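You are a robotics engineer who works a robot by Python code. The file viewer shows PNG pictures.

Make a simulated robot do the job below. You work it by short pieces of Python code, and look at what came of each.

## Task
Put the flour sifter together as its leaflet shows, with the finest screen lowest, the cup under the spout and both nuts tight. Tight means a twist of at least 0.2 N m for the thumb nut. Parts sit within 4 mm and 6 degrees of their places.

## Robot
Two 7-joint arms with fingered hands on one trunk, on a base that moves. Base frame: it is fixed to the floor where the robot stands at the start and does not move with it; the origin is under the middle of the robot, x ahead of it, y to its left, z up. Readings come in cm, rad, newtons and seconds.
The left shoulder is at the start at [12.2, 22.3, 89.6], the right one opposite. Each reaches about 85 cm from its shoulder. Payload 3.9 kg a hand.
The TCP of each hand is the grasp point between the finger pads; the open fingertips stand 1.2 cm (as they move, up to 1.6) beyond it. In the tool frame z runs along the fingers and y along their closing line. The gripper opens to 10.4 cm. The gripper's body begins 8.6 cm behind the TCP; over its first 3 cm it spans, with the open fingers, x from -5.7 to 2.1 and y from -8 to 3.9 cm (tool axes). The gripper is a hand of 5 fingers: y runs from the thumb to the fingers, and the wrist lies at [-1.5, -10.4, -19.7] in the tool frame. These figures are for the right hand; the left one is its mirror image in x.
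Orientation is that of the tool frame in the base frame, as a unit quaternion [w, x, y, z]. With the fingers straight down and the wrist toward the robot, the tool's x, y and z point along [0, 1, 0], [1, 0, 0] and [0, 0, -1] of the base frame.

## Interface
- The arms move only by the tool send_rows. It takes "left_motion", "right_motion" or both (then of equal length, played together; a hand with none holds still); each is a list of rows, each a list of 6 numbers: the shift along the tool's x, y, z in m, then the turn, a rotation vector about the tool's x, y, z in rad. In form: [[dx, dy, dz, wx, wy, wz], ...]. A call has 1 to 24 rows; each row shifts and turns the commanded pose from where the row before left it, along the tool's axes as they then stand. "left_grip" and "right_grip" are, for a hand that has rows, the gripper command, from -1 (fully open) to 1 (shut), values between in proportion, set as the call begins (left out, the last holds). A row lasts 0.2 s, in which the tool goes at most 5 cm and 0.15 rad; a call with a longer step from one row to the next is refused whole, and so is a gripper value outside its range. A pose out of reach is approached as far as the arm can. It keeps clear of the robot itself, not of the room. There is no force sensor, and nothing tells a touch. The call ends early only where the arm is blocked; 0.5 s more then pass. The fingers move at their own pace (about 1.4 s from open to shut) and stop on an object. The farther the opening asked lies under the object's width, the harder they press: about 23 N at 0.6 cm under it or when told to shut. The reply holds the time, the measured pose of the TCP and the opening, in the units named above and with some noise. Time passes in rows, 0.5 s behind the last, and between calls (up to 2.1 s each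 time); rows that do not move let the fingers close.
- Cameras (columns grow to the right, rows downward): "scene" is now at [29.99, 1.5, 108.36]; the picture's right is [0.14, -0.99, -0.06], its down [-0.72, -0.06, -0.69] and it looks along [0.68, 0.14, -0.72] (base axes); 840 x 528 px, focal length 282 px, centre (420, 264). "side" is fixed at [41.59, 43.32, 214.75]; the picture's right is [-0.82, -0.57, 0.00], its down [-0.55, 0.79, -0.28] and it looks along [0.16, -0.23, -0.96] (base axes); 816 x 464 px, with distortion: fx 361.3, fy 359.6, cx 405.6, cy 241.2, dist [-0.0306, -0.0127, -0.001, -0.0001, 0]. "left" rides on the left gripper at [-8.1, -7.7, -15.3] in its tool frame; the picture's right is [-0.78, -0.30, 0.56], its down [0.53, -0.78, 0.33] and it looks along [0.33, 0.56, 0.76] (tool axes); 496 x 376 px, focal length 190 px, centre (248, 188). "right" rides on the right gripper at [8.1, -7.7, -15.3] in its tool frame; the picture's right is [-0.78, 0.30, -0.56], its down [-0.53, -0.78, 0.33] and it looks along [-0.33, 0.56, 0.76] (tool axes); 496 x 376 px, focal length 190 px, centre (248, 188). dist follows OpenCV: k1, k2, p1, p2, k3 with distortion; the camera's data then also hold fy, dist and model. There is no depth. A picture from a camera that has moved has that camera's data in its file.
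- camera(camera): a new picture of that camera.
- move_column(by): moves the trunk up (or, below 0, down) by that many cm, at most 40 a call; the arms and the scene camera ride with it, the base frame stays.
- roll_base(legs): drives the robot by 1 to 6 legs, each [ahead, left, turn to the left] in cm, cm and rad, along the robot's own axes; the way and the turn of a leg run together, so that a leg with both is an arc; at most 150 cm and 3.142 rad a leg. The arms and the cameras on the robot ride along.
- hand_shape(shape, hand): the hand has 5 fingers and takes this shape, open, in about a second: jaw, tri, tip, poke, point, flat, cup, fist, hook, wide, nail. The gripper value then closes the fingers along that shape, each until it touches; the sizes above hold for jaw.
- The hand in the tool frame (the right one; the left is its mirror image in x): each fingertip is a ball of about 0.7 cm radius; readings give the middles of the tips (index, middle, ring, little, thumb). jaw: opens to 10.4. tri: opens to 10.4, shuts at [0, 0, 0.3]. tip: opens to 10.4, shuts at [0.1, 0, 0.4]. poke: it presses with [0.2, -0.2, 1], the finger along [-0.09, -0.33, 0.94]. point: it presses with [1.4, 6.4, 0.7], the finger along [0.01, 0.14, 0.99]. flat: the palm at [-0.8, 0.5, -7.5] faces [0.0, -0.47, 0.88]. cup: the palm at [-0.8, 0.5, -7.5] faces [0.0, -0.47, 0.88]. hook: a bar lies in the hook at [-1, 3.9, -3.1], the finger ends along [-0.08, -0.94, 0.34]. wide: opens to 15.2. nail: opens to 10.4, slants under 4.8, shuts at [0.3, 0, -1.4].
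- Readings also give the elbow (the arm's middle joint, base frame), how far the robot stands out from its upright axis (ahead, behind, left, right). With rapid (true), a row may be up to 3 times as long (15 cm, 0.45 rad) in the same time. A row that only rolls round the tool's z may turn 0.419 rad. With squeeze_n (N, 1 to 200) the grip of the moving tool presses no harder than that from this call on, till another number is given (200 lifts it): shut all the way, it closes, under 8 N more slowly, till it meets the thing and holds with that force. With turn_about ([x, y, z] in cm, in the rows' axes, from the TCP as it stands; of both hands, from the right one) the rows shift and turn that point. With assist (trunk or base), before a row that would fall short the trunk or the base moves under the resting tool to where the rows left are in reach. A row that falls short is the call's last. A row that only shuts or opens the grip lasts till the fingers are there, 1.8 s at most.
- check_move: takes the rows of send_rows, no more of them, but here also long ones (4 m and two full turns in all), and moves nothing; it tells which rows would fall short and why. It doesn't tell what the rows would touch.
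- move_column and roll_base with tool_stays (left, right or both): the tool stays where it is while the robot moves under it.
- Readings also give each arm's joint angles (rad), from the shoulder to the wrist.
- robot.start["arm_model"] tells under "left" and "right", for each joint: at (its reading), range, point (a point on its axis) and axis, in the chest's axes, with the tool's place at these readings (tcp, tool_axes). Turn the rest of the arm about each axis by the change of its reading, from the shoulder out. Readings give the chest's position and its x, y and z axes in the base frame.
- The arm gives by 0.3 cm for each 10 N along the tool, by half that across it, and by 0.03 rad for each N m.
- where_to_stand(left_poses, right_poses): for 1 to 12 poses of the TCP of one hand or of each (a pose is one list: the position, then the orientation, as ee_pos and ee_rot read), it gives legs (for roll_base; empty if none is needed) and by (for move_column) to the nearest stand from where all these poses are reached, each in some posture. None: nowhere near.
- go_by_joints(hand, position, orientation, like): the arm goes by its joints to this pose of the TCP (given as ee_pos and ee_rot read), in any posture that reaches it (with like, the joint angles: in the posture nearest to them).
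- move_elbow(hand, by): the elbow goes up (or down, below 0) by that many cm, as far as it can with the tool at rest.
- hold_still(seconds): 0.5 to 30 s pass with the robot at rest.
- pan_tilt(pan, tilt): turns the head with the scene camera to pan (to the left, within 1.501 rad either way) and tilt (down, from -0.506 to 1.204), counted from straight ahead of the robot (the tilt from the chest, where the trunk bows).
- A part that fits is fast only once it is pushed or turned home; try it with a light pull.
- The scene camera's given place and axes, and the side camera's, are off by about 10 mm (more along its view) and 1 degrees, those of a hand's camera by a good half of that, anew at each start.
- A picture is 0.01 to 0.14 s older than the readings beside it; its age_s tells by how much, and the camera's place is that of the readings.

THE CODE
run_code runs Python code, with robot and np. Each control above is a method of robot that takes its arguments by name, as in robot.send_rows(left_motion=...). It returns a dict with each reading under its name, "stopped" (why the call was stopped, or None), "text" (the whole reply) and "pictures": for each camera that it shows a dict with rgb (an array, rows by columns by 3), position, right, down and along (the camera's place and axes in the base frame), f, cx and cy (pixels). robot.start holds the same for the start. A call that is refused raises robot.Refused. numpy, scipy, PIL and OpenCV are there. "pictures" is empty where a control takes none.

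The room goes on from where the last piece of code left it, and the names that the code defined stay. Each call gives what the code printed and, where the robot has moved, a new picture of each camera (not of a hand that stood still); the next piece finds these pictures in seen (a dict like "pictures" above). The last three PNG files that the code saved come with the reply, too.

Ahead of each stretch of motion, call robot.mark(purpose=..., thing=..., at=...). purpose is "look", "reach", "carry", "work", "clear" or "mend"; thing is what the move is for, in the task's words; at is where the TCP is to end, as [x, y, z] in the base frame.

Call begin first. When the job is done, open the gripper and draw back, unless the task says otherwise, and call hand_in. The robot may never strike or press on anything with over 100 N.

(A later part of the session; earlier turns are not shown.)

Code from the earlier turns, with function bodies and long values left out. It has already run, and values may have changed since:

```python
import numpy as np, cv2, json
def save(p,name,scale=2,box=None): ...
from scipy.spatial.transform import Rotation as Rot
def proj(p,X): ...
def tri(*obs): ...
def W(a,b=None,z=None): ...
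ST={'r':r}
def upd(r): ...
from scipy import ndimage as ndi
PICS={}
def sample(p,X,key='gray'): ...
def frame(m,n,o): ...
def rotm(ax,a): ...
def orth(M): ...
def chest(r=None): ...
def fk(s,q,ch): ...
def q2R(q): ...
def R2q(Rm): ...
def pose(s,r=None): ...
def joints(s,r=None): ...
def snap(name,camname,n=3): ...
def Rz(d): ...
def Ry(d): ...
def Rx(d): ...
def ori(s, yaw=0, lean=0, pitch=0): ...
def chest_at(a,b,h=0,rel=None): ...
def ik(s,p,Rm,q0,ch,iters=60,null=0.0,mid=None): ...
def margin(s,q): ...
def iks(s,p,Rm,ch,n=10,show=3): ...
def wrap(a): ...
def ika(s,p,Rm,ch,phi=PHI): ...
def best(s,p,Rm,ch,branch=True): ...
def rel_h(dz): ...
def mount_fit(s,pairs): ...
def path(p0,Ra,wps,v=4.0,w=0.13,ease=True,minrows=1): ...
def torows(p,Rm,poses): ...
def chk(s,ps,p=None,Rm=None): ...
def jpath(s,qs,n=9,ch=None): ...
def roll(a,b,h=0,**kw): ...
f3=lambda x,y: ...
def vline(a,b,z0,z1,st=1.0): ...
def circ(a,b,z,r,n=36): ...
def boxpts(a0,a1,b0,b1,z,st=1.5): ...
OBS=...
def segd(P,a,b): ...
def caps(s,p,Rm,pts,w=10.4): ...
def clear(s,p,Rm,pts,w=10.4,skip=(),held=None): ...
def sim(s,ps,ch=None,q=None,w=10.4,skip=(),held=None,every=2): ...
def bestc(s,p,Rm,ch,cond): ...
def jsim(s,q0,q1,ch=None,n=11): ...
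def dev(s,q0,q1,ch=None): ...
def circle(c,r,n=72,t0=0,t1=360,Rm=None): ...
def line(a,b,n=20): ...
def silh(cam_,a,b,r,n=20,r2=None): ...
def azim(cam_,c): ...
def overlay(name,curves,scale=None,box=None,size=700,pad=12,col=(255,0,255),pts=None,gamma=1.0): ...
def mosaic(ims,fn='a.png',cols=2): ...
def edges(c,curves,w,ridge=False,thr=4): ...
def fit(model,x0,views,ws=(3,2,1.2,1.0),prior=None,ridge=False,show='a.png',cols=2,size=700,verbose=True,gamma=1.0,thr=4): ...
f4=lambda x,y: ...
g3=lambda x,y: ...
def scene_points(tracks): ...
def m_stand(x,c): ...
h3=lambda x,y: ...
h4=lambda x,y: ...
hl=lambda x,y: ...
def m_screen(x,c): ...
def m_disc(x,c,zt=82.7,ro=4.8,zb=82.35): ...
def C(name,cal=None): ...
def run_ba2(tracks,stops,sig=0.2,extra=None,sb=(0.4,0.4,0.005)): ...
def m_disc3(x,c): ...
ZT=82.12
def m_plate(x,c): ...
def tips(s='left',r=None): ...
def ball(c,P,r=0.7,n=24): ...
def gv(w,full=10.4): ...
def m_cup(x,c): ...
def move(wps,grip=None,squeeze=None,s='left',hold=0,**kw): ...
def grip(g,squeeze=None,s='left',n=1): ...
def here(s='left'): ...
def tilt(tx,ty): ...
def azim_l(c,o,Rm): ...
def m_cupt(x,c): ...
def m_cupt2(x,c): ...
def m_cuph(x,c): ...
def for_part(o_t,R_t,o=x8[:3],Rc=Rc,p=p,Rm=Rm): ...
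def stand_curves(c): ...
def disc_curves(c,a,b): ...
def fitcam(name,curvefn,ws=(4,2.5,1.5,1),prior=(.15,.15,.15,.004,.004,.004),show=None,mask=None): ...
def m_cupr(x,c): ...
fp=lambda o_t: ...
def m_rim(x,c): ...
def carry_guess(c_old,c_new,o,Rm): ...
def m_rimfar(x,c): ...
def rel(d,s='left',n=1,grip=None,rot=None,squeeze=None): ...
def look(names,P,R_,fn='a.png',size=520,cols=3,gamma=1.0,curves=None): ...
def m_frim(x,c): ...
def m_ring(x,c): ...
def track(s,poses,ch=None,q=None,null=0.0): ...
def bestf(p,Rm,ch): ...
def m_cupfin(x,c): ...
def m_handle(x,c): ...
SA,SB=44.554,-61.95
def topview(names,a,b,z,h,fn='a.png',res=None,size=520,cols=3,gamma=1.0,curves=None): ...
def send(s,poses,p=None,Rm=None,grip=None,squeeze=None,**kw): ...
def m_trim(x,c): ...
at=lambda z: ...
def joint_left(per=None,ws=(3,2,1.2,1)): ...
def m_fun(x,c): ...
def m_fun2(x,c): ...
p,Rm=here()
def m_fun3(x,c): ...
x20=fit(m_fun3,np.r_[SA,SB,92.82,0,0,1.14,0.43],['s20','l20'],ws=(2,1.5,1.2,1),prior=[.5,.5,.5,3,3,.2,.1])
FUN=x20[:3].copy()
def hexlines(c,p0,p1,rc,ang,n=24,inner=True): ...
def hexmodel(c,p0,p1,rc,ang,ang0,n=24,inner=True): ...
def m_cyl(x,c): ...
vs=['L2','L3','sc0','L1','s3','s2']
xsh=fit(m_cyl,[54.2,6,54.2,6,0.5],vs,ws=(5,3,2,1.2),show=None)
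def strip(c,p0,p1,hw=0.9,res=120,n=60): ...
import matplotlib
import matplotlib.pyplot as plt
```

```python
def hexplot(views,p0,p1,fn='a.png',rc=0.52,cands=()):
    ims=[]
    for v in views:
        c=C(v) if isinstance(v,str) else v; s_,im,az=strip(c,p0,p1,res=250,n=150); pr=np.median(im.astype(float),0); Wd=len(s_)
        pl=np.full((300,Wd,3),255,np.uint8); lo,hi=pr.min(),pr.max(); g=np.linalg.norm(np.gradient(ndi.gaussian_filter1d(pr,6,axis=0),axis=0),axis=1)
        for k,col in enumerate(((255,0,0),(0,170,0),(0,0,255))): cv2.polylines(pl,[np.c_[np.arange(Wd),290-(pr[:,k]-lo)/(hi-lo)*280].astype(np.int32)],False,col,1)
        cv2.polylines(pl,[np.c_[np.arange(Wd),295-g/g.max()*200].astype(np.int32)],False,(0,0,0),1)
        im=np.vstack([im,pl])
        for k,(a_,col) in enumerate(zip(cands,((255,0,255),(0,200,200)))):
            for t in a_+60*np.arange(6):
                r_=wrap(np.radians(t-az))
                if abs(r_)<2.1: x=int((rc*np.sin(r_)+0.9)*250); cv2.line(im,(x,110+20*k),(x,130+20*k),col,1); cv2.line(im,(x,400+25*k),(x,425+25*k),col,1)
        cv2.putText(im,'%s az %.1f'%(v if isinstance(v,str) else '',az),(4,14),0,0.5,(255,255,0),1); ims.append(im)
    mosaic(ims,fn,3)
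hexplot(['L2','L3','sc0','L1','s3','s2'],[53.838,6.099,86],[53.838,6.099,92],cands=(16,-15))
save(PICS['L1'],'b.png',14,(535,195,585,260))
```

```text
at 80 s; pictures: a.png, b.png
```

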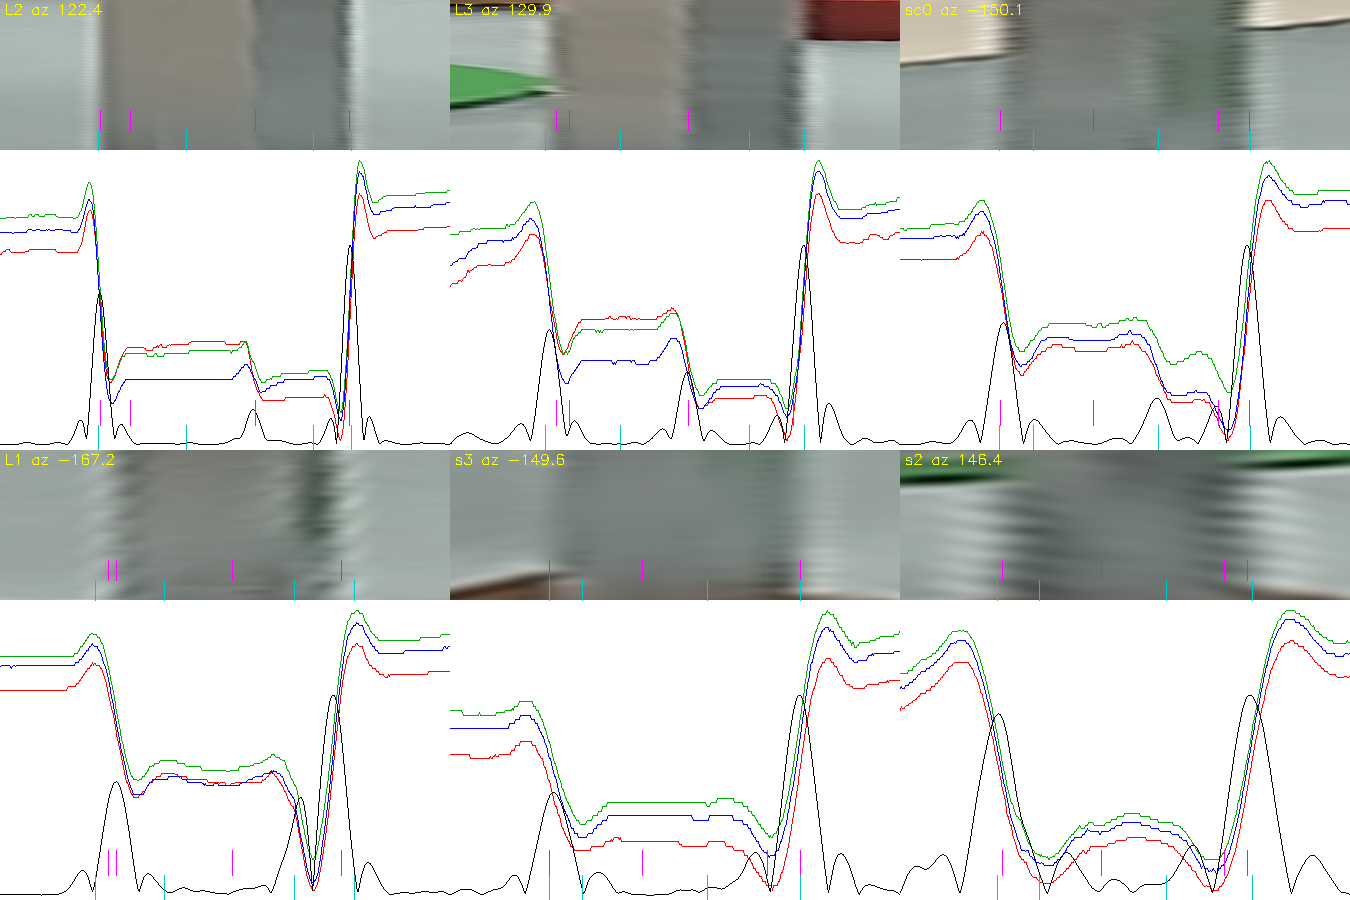

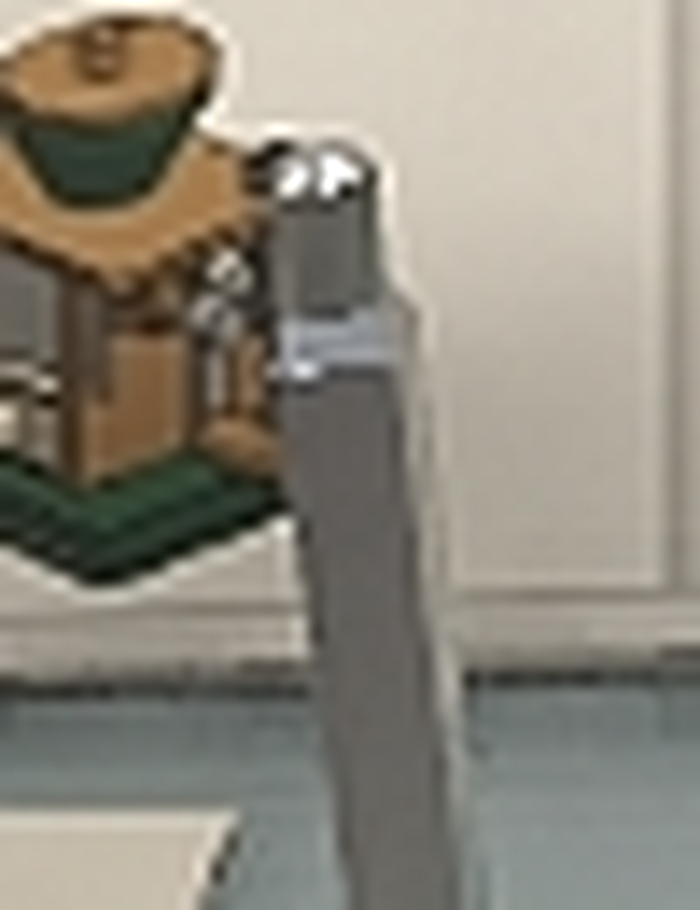

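```python
OBS['shaft']=(vline(53.84,6.1,84,99.6),0.52); OBS['funnel']=(circ(FUN[0],FUN[1],92.7,5.1,60),0.2)
Rg=ori('left',90,0,6); Pg=np.array([53.84,6.1,97.0])-0.22*Rg[:,0]
p,Rm=pose('left')
ps=path(p,Rm,[((66,-38,114),ori('left',20)),((70,-12,110),ori('left',60,0,3)),((58,3,105),ori('left',85,0,6)),(Pg+[0,0,5],Rg),(Pg,Rg)])
q=sim('left',ps,w=3,skip=('shaft',)); print(len(ps),chk('left',ps))
Rp=ori('left',0,0,6)
ps2=path(Pg,Rg,[(Pg+[0,0,5],Rg),((60,0,112),ori('left',80,0,6)),((70,-20,116),ori('left',45,0,6)),((62,-52,116),ori('left',10,0,6)),((46,-62,111),Rp),((44.5,-62,104),Rp)])
q=sim('left',ps2,q=q,w=1,skip=('shaft',),held=(np.array([0.2,0,0]),np.array([0.2,1.5,14.5]),0.5))
```

```text
0 [ 50. -58. 114.] [ 2.41  0.24 -1.83  1.82 -1.32  1.81 -0.88]  el [ 52. -31. 138.] 7.1 thumb-rodL
2 [ 56. -52. 114.] [ 2.42  0.46 -1.9   1.91 -1.41  1.81 -0.98]  el [ 55. -25. 136.] 11.0 thumb-rodL
4 [ 62. -46. 114.] [ 2.45  0.67 -1.96  1.97 -1.49  1.82 -1.1 ]  el [ 56. -18. 135.] 17.2 thumb-rodL
6 [ 65. -40. 114.] [ 2.51  0.88 -2.02  2.02 -1.58  1.85 -1.22]  el [ 57. -12. 132.] 17.1 ring-grodR
8 [ 67. -33. 114.] [ 2.58  1.05 -2.08  2.07 -1.64  1.95 -1.23]  el [ 56.  -7. 129.] 15.8 thumb-grodR
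10 [ 69. -25. 113.] [ 2.84  1.19 -2.39  2.1  -1.7   2.   -1.21]  el [ 53.  -2. 127.] 16.5 thumb-grodR
11 [ 69. -21. 112.] [ 2.97  1.22 -2.57  2.08 -1.74  2.01 -1.2 ] ERR0.031 el [ 52.  -0. 127.] 16.1 thumb-rack
12 [ 70. -17. 111.] [ 2.97  1.3  -2.57  2.   -1.82  2.01 -1.25] ERR0.135 el [ 52.   1. 125.] 16.1 thumb-rack
13 [ 70. -14. 110.] [ 2.97  1.38 -2.57  1.9  -1.92  2.01 -1.33] ERR0.228 el [ 52.   2. 122.] 16.8 thumb-rack
14 [ 70. -10. 110.] [ 2.97  1.31 -2.57  1.83 -1.92  2.01 -1.23] ERR0.357 el [ 52.   1. 124.] 17.5 index-leafB
15 [ 68.  -7. 109.] [ 2.97  1.34 -2.57  1.74 -1.98  2.01 -1.25] ERR0.460 el [ 52.   1. 123.] 16.5 ring-leafA
16 [ 66.  -4. 108.] [ 2.97  1.39 -2.57  1.65 -2.05  2.01 -1.29] ERR0.568 el [ 52.   2. 122.] 14.3 ring-leafA
17 [ 63.  -1. 107.] [ 2.97  1.38 -2.57  1.57 -2.03  2.01 -1.29] ERR0.711 el [ 52.   2. 122.] 12.2 index-leafA
18 [ 60.   1. 106.] [ 2.97  1.46 -2.57  1.46 -2.15  2.01 -1.37] ERR0.791 el [ 52.   2. 119.] 10.8 index-leafA
19 [ 57.   4. 104.] [ 2.97  1.64 -2.57  1.32 -2.41  2.01 -1.58] ERR0.801 el [ 51.   3. 114.] 10.1 index-leafA
20 [ 54.   6. 102.] [ 1.36  2.4  -1.26  2.36 -1.98  1.95 -1.05]  el [ 27.  10. 122.] 10.0 index-leafA
22 [54.  6. 97.] [ 1.37  2.37 -1.47  2.38 -2.1   1.85 -0.94]  el [ 28.  10. 121.] 7.8 index-leafA
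23 left hand would fall short: row 12, 13, 14, 15, 16, 17, 18, 19, 20, 21 (row 12: joint 1, 6 at its end (1 is at the shoulder); short by 1.7 cm and 0.035 rad; another posture of the arm reaches the last pose; with assist the robot looks for a place from which the rows are in reach)
0 [54.  6. 99.] [ 1.37  2.39 -1.39  2.37 -2.05  1.89 -0.99]  el [ 27.  10. 121.] 4.2 held-leafA
2 [ 55.   5. 106.] [ 1.31  2.36 -1.07  2.32 -1.89  2.01 -1.13]  el [ 28.  10. 123.] 6.3 held-leafA
4 [ 60.   0. 112.] [ 1.01  2.27 -0.71  2.22 -1.72  2.   -1.13]  el [ 33.   8. 128.] 9.8 held-leafA
6 [ 64.  -5. 114.] [ 0.82  2.15 -0.44  2.16 -1.7   2.01 -1.2 ]  el [ 39.   7. 129.] 15.1 held-leafA
8 [ 68. -12. 115.] [ 0.45  2.04 -0.03  2.09 -1.71  2.   -1.25]  el [ 45.   4. 130.] 15.2 held-rack
10 [ 70. -20. 116.] [ 0.12  2.11  0.27  2.05 -1.65  1.87 -1.28]  el [ 48.  -0. 133.] 9.0 held-rack
12 [ 69. -28. 116.] [-0.09  2.26  0.46  2.04 -1.55  1.74 -1.22]  el [ 49.  -5. 136.] 6.3 held-rack
14 [ 68. -36. 116.] [-0.25  2.44  0.61  2.   -1.47  1.64 -1.19]  el [ 50. -11. 139.] 7.2 held-rack
16 [ 66. -44. 116.] [-0.41  2.57  0.81  1.93 -1.45  1.62 -1.17]  el [ 51. -17. 140.] 12.0 held-rack
18 [ 63. -51. 116.] [-0.8   2.57  1.32  1.87 -1.64  1.9  -1.18]  el [ 57. -22. 134.] 13.8 held-ghopper
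19 [ 61. -53. 116.] [-0.98  2.57  1.54  1.88 -1.75  2.01 -1.21] ERR0.047 el [ 59. -24. 130.] 14.4 held-ghopper
20 [ 58. -56. 116.] [-1.02  2.57  1.62  1.95 -1.75  2.01 -1.17] ERR0.134 el [ 60. -24. 129.] 13.7 thumb-rodL
21 [ 54. -58. 115.] [-1.07  2.57  1.68  2.03 -1.75  2.01 -1.11] ERR0.232 el [ 60. -25. 128.] 10.3 held-rodL
22 [ 50. -61. 113.] [-1.12  2.57  1.75  2.12 -1.74  2.01 -1.06] ERR0.327 el [ 61. -25. 127.] 6.8 held-funnel
23 [ 47. -62. 112.] [-1.15  2.57  1.79  2.18 -1.75  2.01 -1.03] ERR0.398 el [ 61. -25. 126.] 4.4 held-funnel
24 [ 46. -62. 110.] [-1.15  2.57  1.8   2.24 -1.79  2.01 -1.01] ERR0.441 el [ 61. -25. 126.] 2.5 held-funnel
25 [ 45. -62. 106.] [-1.15  2.57  1.72  2.29 -1.71  2.01 -0.91] ERR0.460 el [ 61. -25. 126.] 1.4 held-funnel
26 [ 45. -62. 104.] [-1.15  2.57  1.69  2.31 -1.72  2.01 -0.88] ERR0.481 el [ 61. -25. 126.] 1.5 little-rodL
at 80 s; pictures: scene, side
```

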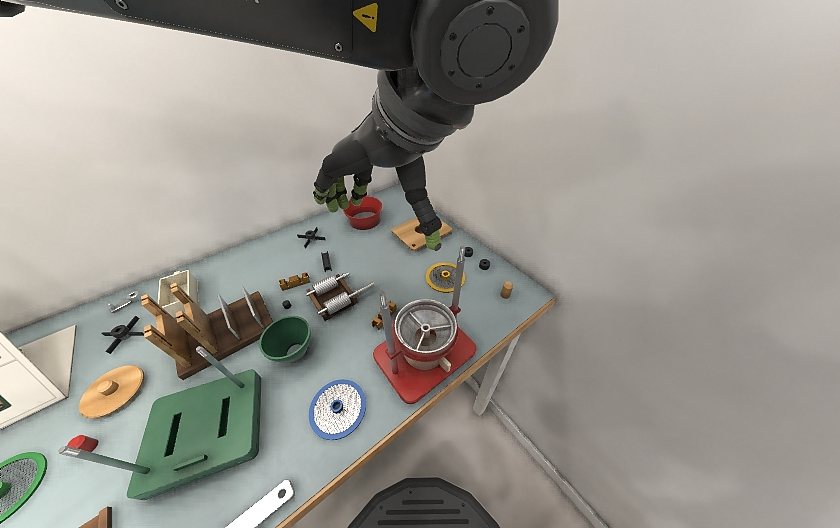

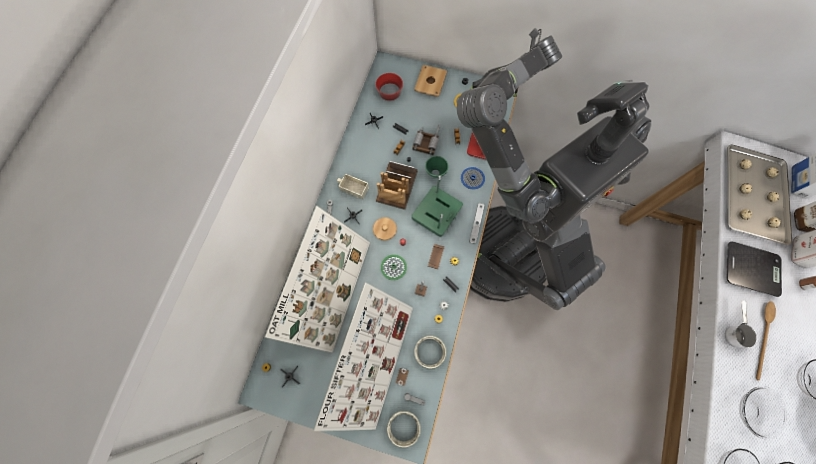

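```python
Rg=ori('left',0.5,0,6); Pg=np.array([53.84,6.1,97.0])-0.22*Rg[:,0]
robot.mark(purpose="reach",thing="shaft",at=W(Pg).tolist())
upd(robot.hand_shape(shape='jaw',hand='left'))
roll(14,27,-0.65); p,Rm=here()
ps=path(p,Rm,[(Pg+[0,0,9],Rg),(Pg+[0,0,4.5],Rg)])
sim('left',ps+[(Pg,Rg)],w=3,skip=('shaft',)); t=chk('left',ps+[(Pg,Rg)]); print(t)
if 'every row' in t:
    send('left',ps,grip=gv(3.2),squeeze=200); here(); print(Pg)
    snap('l21','left',3); snap('s21','scene',3)
    look(['l21','s21'],[53.84,6.1,98],5,size=700,curves=lambda c:silh(c,[53.84,6.1,90],[53.84,6.1,98.6],0.5)+[circle([53.84,6.1,99.63],0.3,12)])
```

```text
t 84.7 TCP [ 48.432   6.554 113.74 ] w 9.86 q [ 2.41  0.19 -1.8   1.8  -1.3   1.81 -0.85] el [ 52.  32. 138.]
0 [ 50.   6. 112.] [ 2.38  0.2  -1.84  1.82 -1.37  1.77 -0.89]  el [ 52.  33. 137.] 16.6 ring-leafA
2 [ 54.   6. 107.] [ 2.3   0.24 -1.95  1.93 -1.6   1.64 -0.92]  el [ 55.  33. 135.] 10.8 ring-leafA
4 [ 54.   6. 102.] [ 2.22  0.21 -2.02  1.97 -1.69  1.59 -0.83]  el [ 55.  31. 133.] 8.6 ring-leafA
5 [54.  6. 97.] [ 2.14  0.18 -2.08  1.98 -1.77  1.56 -0.74]  el [ 56.  29. 130.] 6.7 little-leafA
every row is in reach
t 86.3 TCP [ 53.764   5.761 101.49 ] w 3.45 q [ 2.22  0.22 -2.01  1.98 -1.69  1.6  -0.82] el [ 56.  31. 132.]
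[53.842  5.88  97.   ]
at 86 s; pictures: scene, right, left, side, a.png
```

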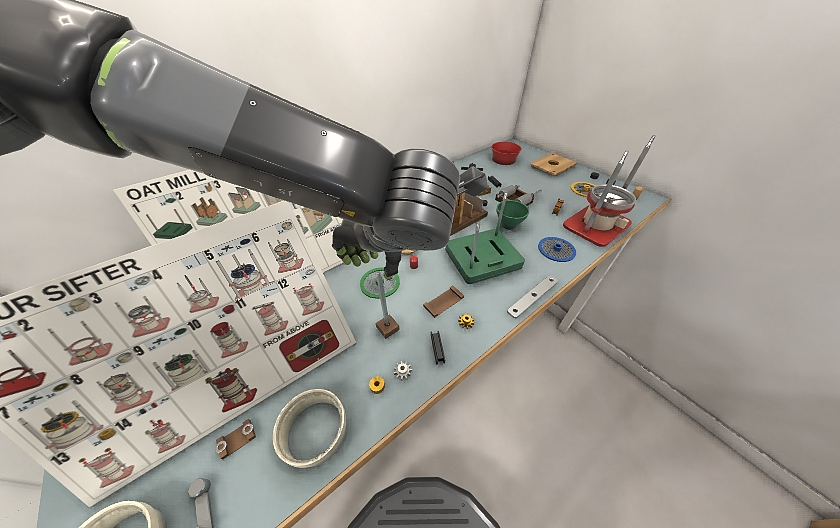

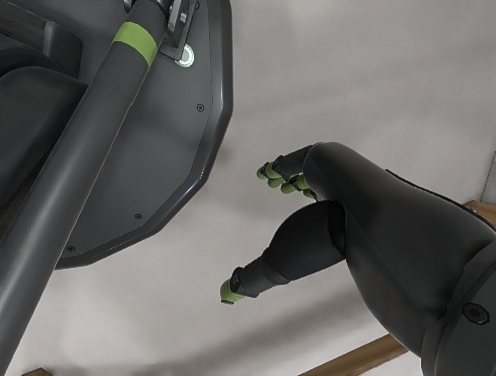

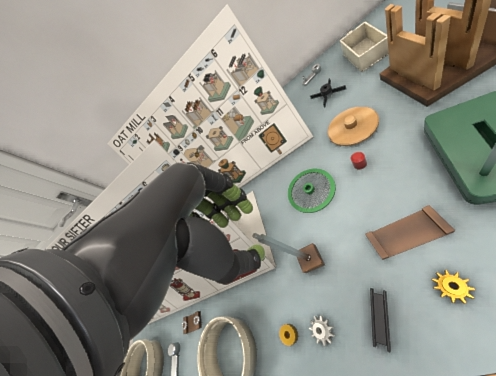

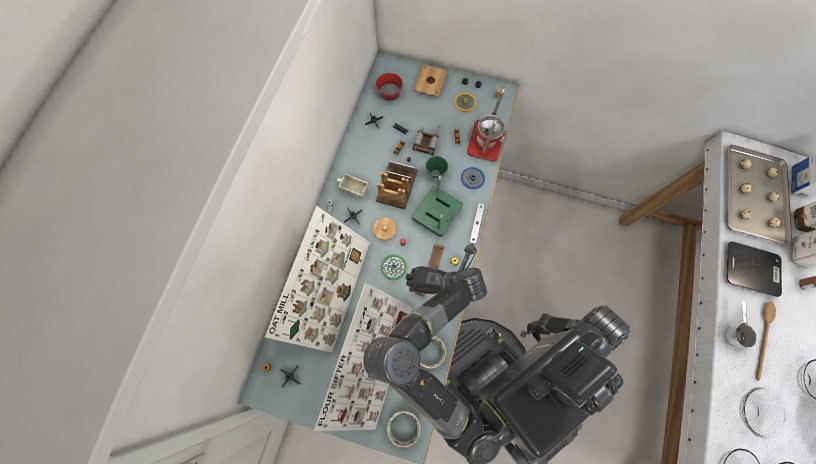

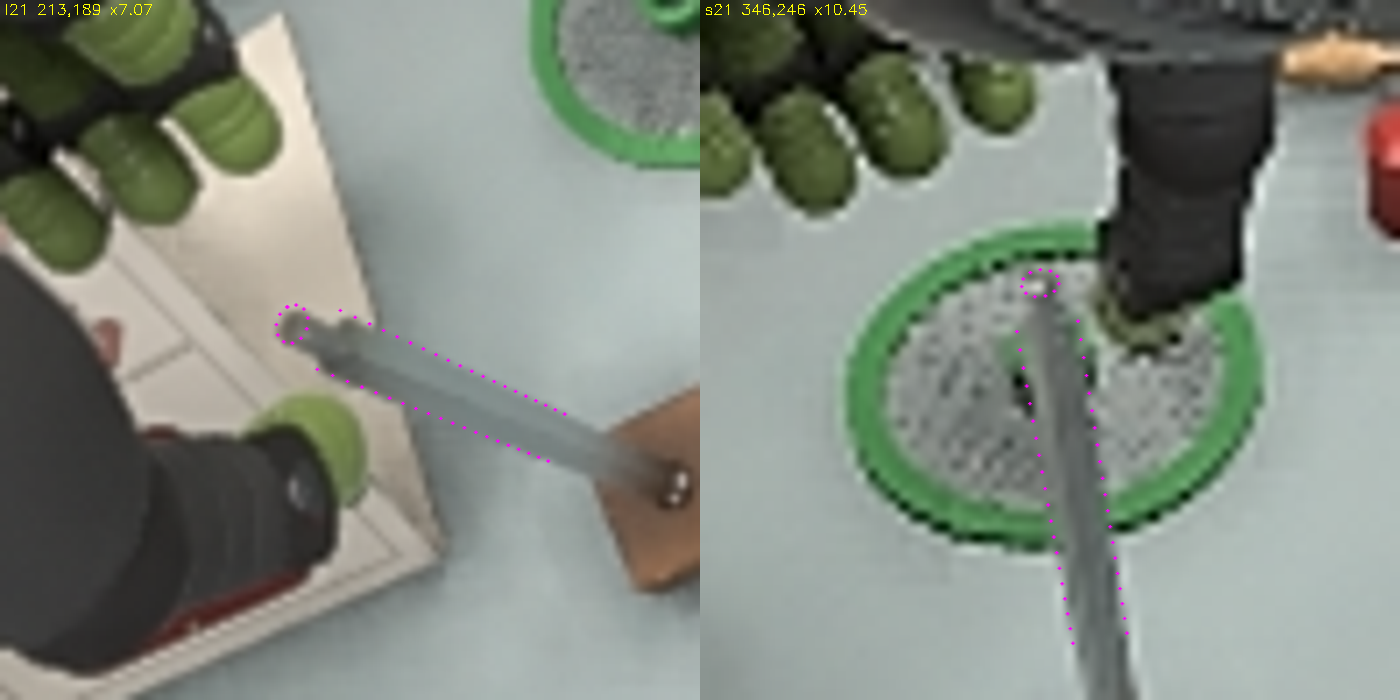

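```python
move([(Pg+[0.05,0,0],Rg)],v=2); here()
grip(1.0,squeeze=16); p,Rm=here()
robot.mark(purpose="carry",thing="shaft",at=W(SA,SB,104).tolist())
move([(p+[0,0,3],Rm),(p+[0,0,7],Rm)],v=1.6); here(); print(ST['r']['left_fingertips'])
snap('l22','left',3); snap('s22','scene',3)
look(['l22','s22'],[53.84,6.1,96],9,size=750,curves=lambda c:silh(c,[53.84,6.1,90],[53.84,6.1,105],0.5))
```

```text
t 88.2 TCP [53.985  5.919 97.09 ] w 3.22 q [ 2.14  0.18 -2.07  2.   -1.78  1.57 -0.74] el [ 56.  29. 131.]
width 0.17 [[-0.61, 0.53, 0.37], [1.09, 0.45, 0.29], [2.65, 0.1, 0.08], [4.31, 0.45, -1.19], [-0.14, -0.71, 0.21]]
t 89.9 TCP [54.004  5.913 97.07 ] w 0.17 q [ 2.14  0.18 -2.08  2.   -1.78  1.57 -0.74] el [ 56.  29. 131.]
t 91.5 TCP [ 53.9     5.853 103.93 ] w 0.0 q [ 2.26  0.24 -1.97  1.97 -1.66  1.63 -0.88] el [ 56.  32. 134.]
[[-0.56, 0.02, 0.24], [1.07, 0.41, 0.42], [2.76, 0.04, 0.04], [4.33, 0.21, -1.19], [0.2, -0.01, -0.02]]
at 92 s; pictures: scene, left, side, a.png
```

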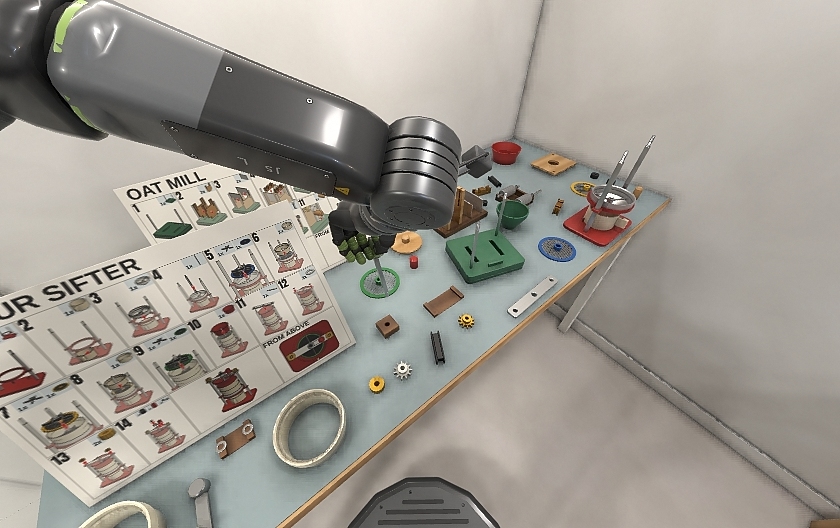

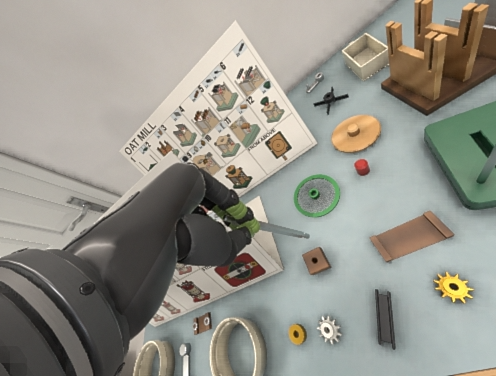

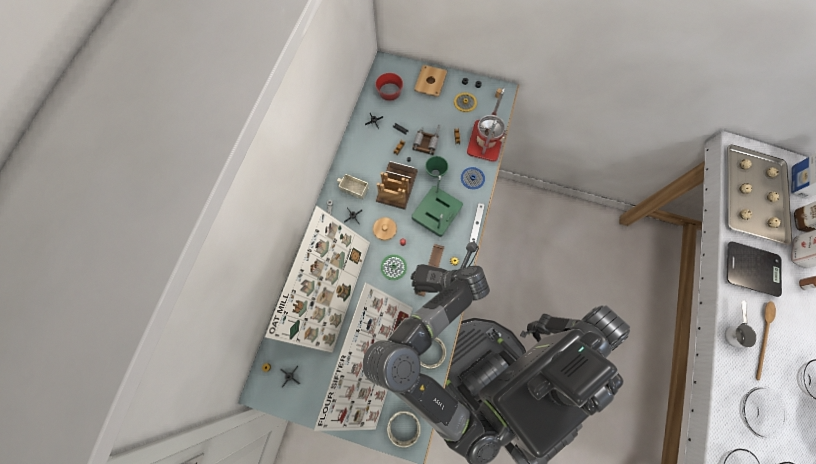

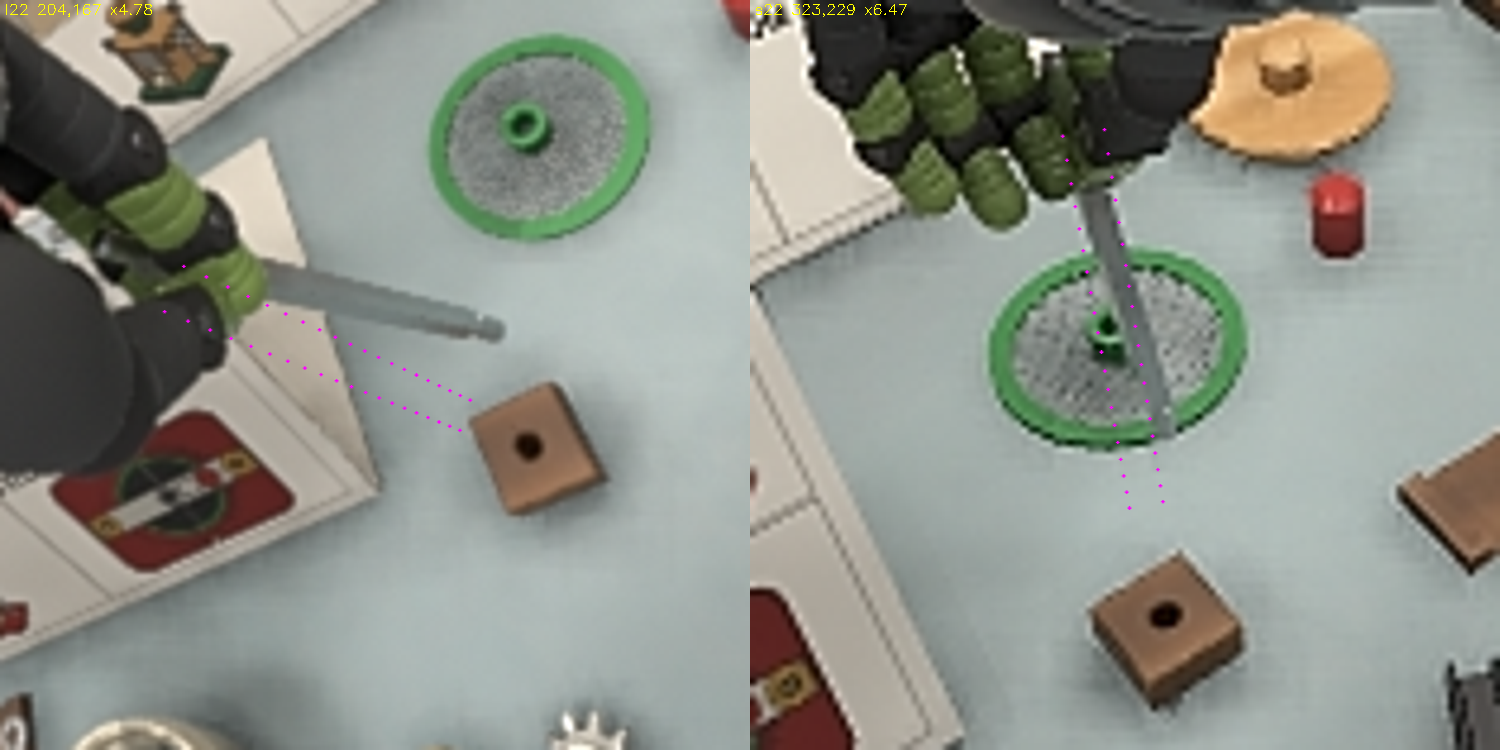

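```python
l22,s22=C('l22'),C('s22')
tip,e=tri((l22,204+490/4.78,167+328/4.78),(s22,323+413/6.47,229+432/6.47)); print(tip,e)
def m_sh(x,c,z0=92.5,z1=101.5,r=0.46): return silh(c,[x[0],x[1],z0],[x[2],x[3],z1],r,30)
x22=fit(m_sh,[tip[0]-0.3,tip[1]+0.3,54.9,5.8],['l22','s22'],ws=(5,3,2,1.2),size=750)
d=np.array([x22[0]-x22[2],x22[1]-x22[3],-9]); d/=np.linalg.norm(d); p,Rm=pose('left'); print(d,Rm.T@d,np.degrees(np.arccos(-d[2])))
A=np.array([x22[2],x22[3],101.5]); A=A+d*((p-A)@Rm[:,2])/(d@Rm[:,2]); print('axis at z_tool=0',Rm.T@(A-p),'tip dist',np.linalg.norm(tip-A))
look(['l22','s22'],p+[0,0,0.5],3.5,'b.png',size=750,gamma=0.6)
```

```text
[55.99  4.15 89.84] [0.05, 0.05]
fit [55.669  4.427 54.885  5.592] +- [0.02  0.017 0.019 0.017] res ['0.24/60', '0.15/58']
[ 0.086 -0.128 -0.988] [-0.131 -0.024  0.991] 8.866631601603974
axis at z_tool=0 [0.062 0.771 0.   ] tip dist 14.346538345261335
at 92 s; pictures: a.png, b.png
```

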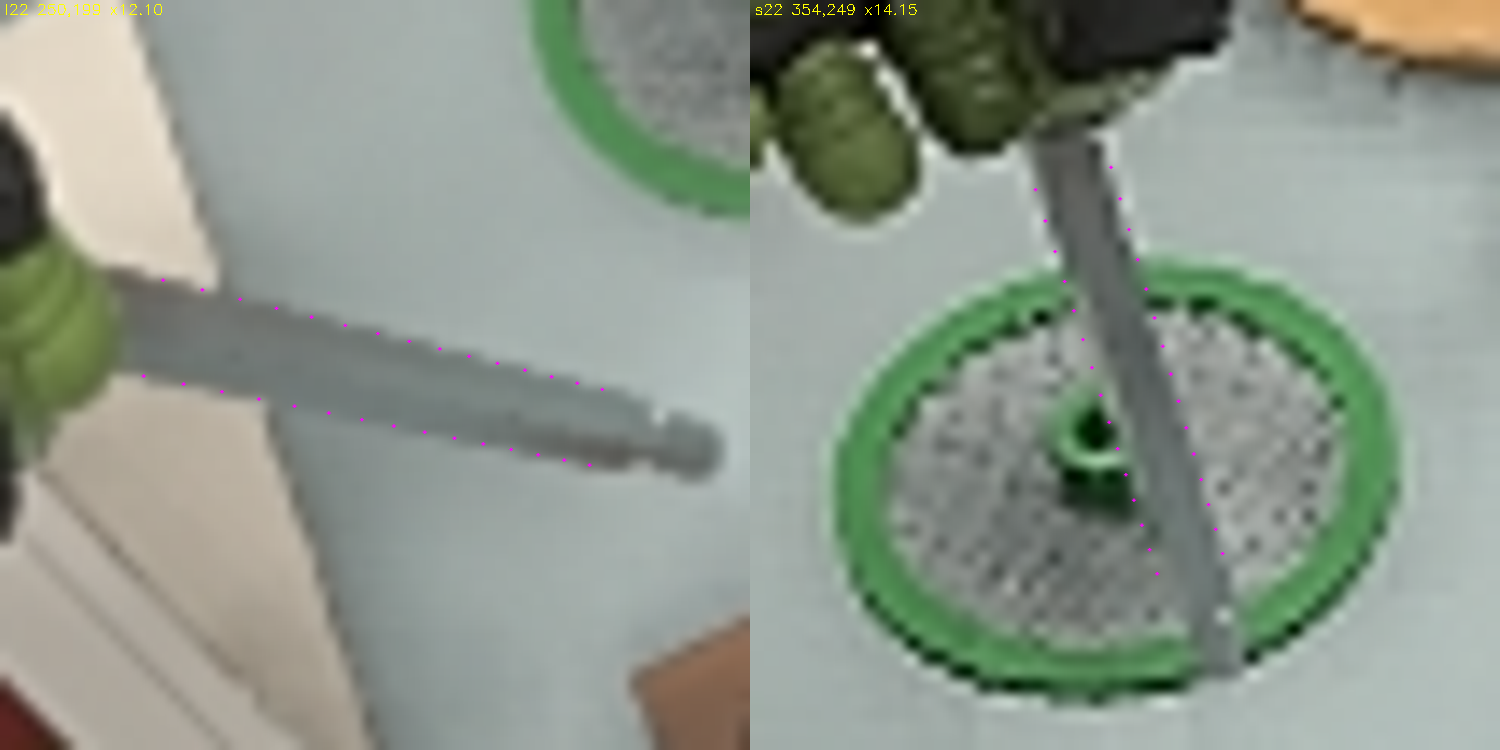

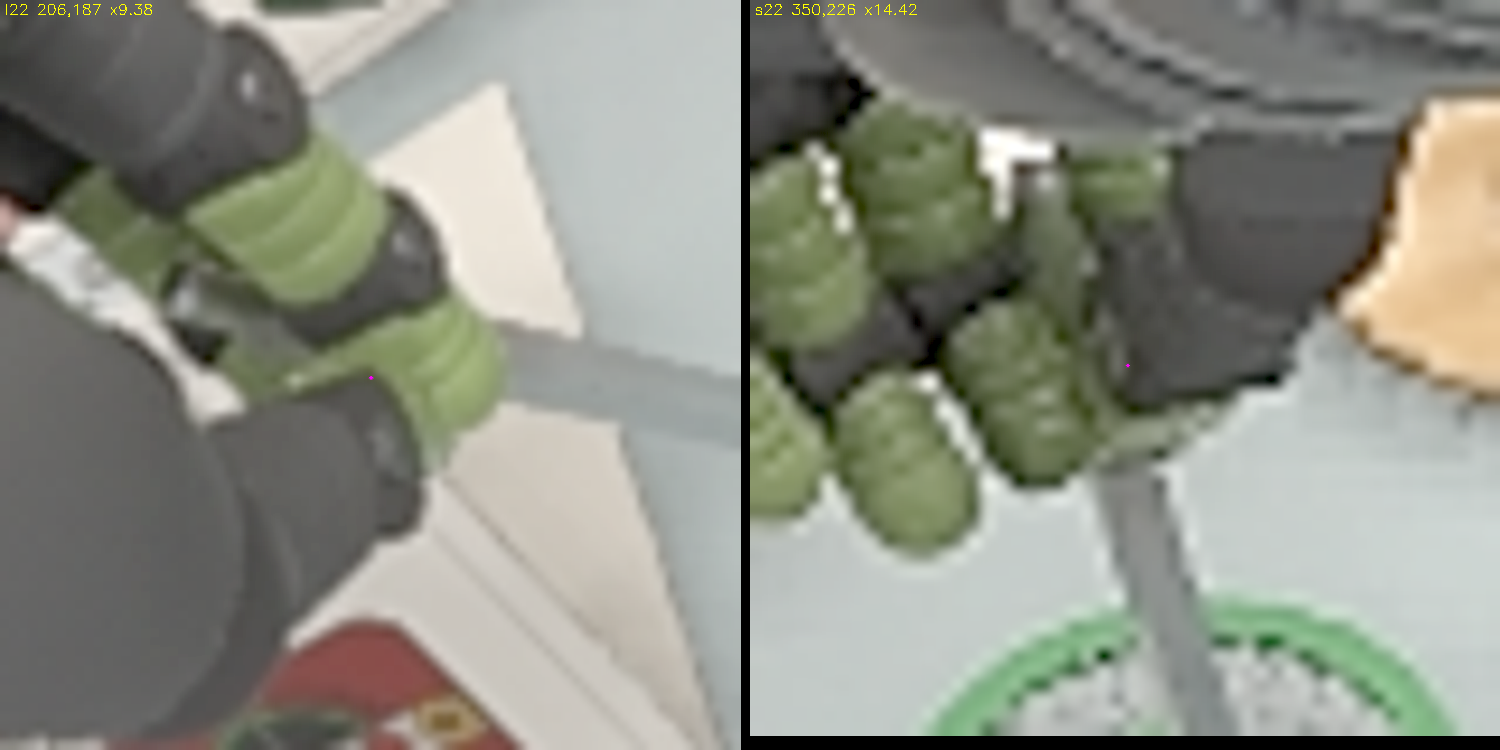

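```python
def align(d,t=(0,0,-1.)):
    ax=np.cross(d,t); return Rot.from_rotvec(ax/np.linalg.norm(ax)*np.arctan2(np.linalg.norm(ax),np.dot(d,t))).as_matrix()
SH_d=Rm.T@d; SH_tip=Rm.T@(tip-p)
Rv=align(d)@Rm; print(Rv)
move([((55,6,117.5),Rv)],v=2.5); here()
snap('l23','left',2); print(proj(C('l23'),pose('left')[0]+pose('left')[1]@SH_tip),proj(l22,tip))
roll(14.5,-38,-0.65); p,Rm=here()
snap('l24','left',3); snap('s24','scene',3)
tp=p+Rm@SH_tip; dd=Rm@SH_d
look(['l24','s24'],tp-dd*6,9,size=750,curves=lambda c:silh(c,tp,tp-dd*13,0.46))
```

```text
[[ 0.002  1.     0.025]
 [ 0.991 -0.006  0.131]
 [ 0.131  0.024 -0.991]]
t 93.3 TCP [ 54.915   5.958 117.66 ] w 0.0 q [ 2.46  0.23 -1.9   1.63 -1.38  1.77 -1.34] el [ 52.  34. 139.]
[306.135 237.073] [306.786 235.821]
t 97.4 TCP [ 54.12  -59.916 117.68 ] w 0.0 q [ 2.46  0.23 -1.9   1.63 -1.37  1.77 -1.35] el [ 51. -32. 139.]
at 97 s; pictures: scene, right, left, side, a.png
```

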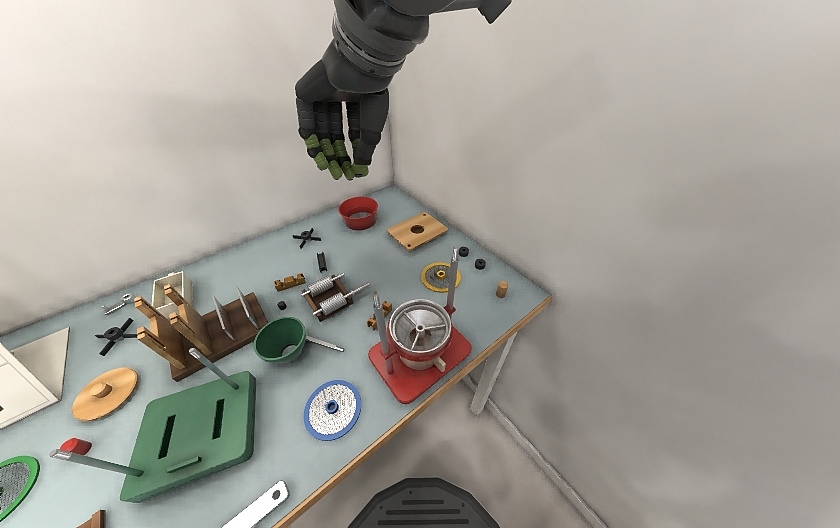

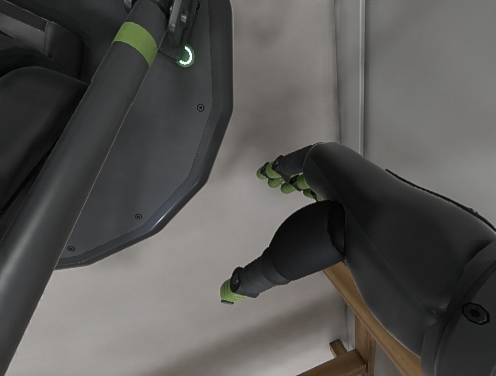

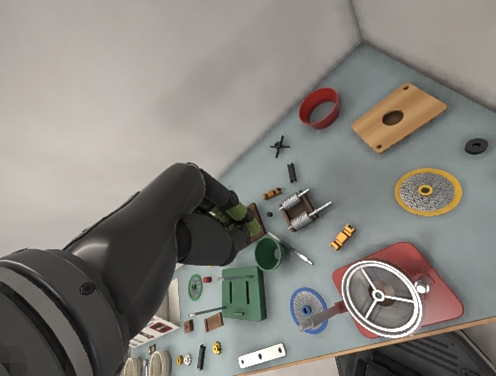

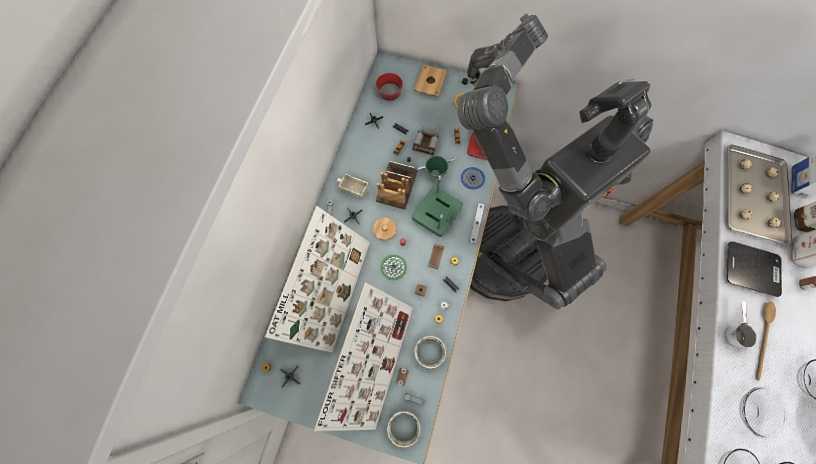

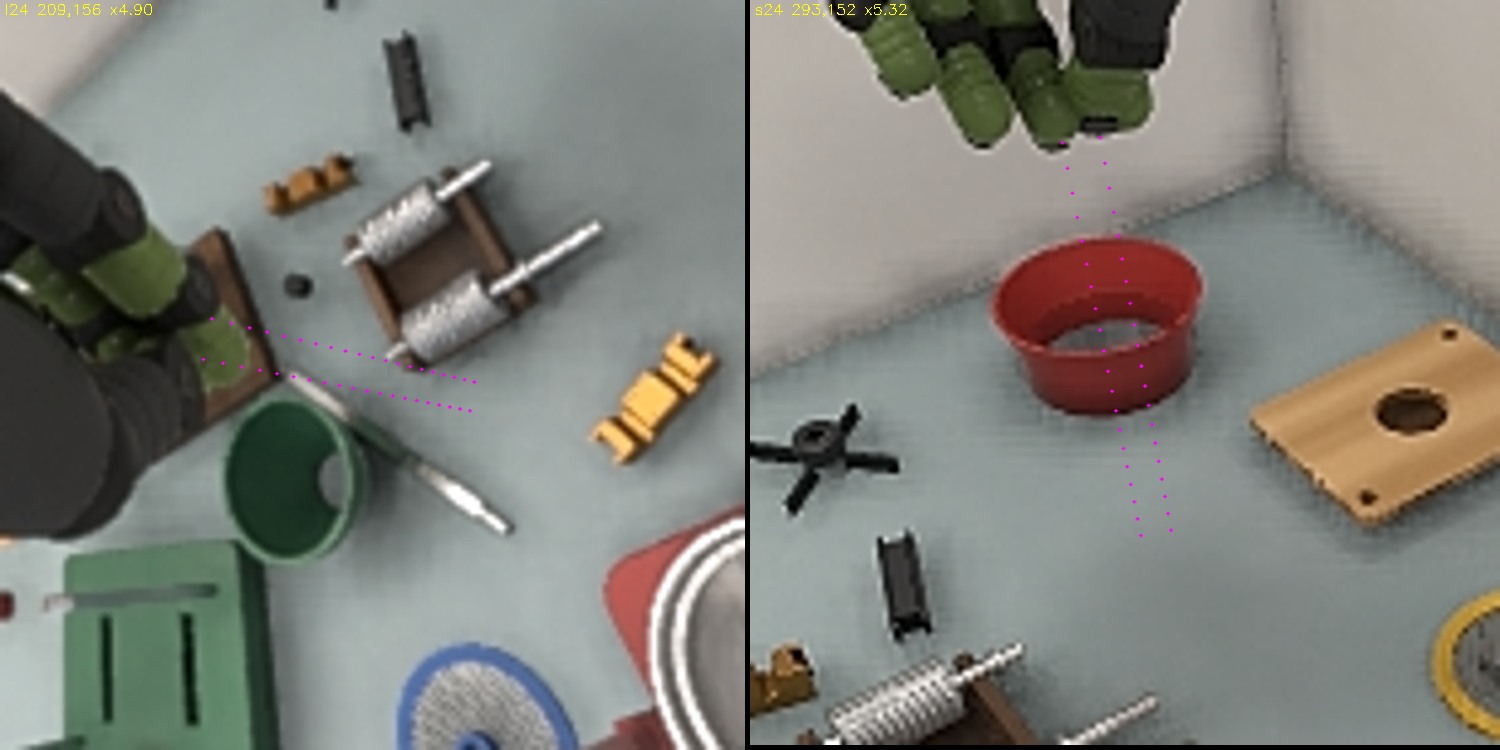

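```python
snap('sd24','side',4)
topview(['l24','s24','sd24','l20','s20','sd0'],61,-46,82.5,13)
look(['l23'],[55,6,108],12,'b.png',size=600)
```

```text
at 97 s; pictures: a.png, b.png
```

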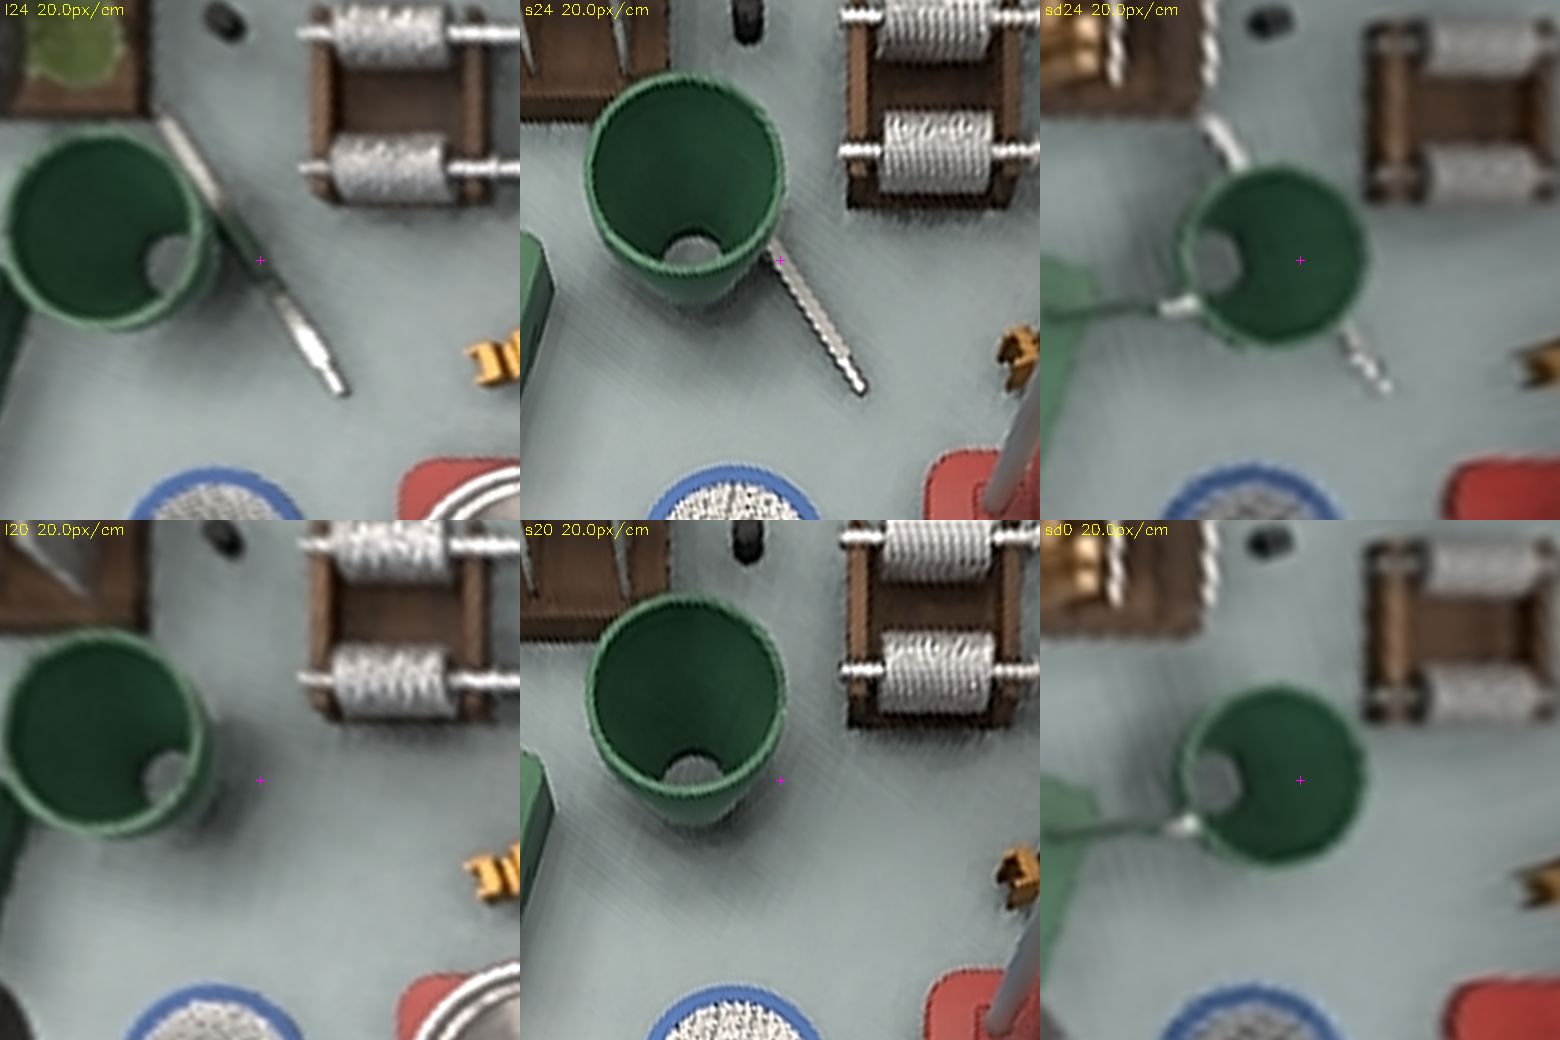

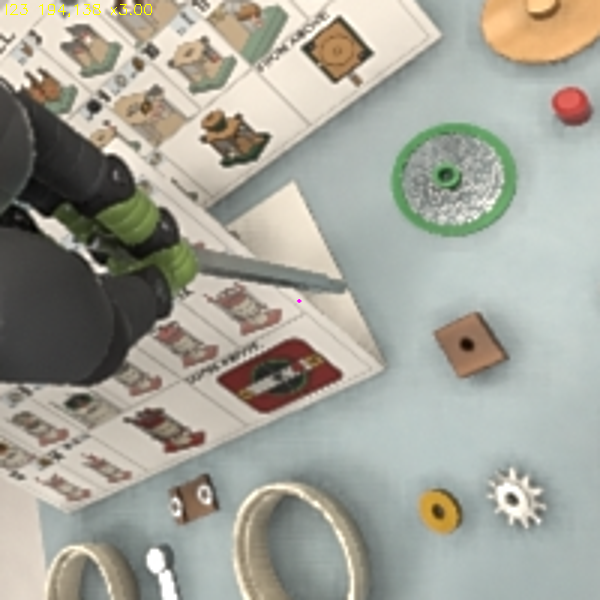

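```python
def m_lie(x,c):
    a=np.array([x[0],x[1],ZT+0.37]); u=Rz(x[2])[:,0]; hi=7 if c['cam']=='scene' else 15
    return silh(c,a+2.2*u,a+hi*u,x[3],30)
xl=fit(m_lie,[54.3,-50.3,34,0.42],['l24','s24'],ws=(2,1.2,1),prior=[.3,.3,3,.1],show=None)
a0=np.array([xl[0],xl[1],ZT+0.37]); ul=Rz(xl[2])[:,0]
look(['l24','s24'],a0+1.5*ul,2.5,size=600)
look(['l24','sd24'],a0+15.5*ul,2.5,'b.png',size=600)
def ghop(x,c): return [circle([x[0],x[1],x[2]],x[3],60)]
xgh=fit(ghop,[60,-41.9,88,4.3],['s24','l24','s4','sc0'],ws=(3,2,1.2,1),ridge=1,thr=1,show='c.png',size=400,cols=4)
```

```text
fit [ 54.389 -50.432  34.125   0.355] +- [0.249 0.169 0.156 0.008] res ['0.43/53', '0.13/60']
fit [ 59.843 -41.711  88.202   4.303] +- [0.016 0.012 0.014 0.009] res ['0.42/50', '0.62/31', '0.33/48', '0.61/37']
at 97 s; pictures: a.png, b.png, c.png
```

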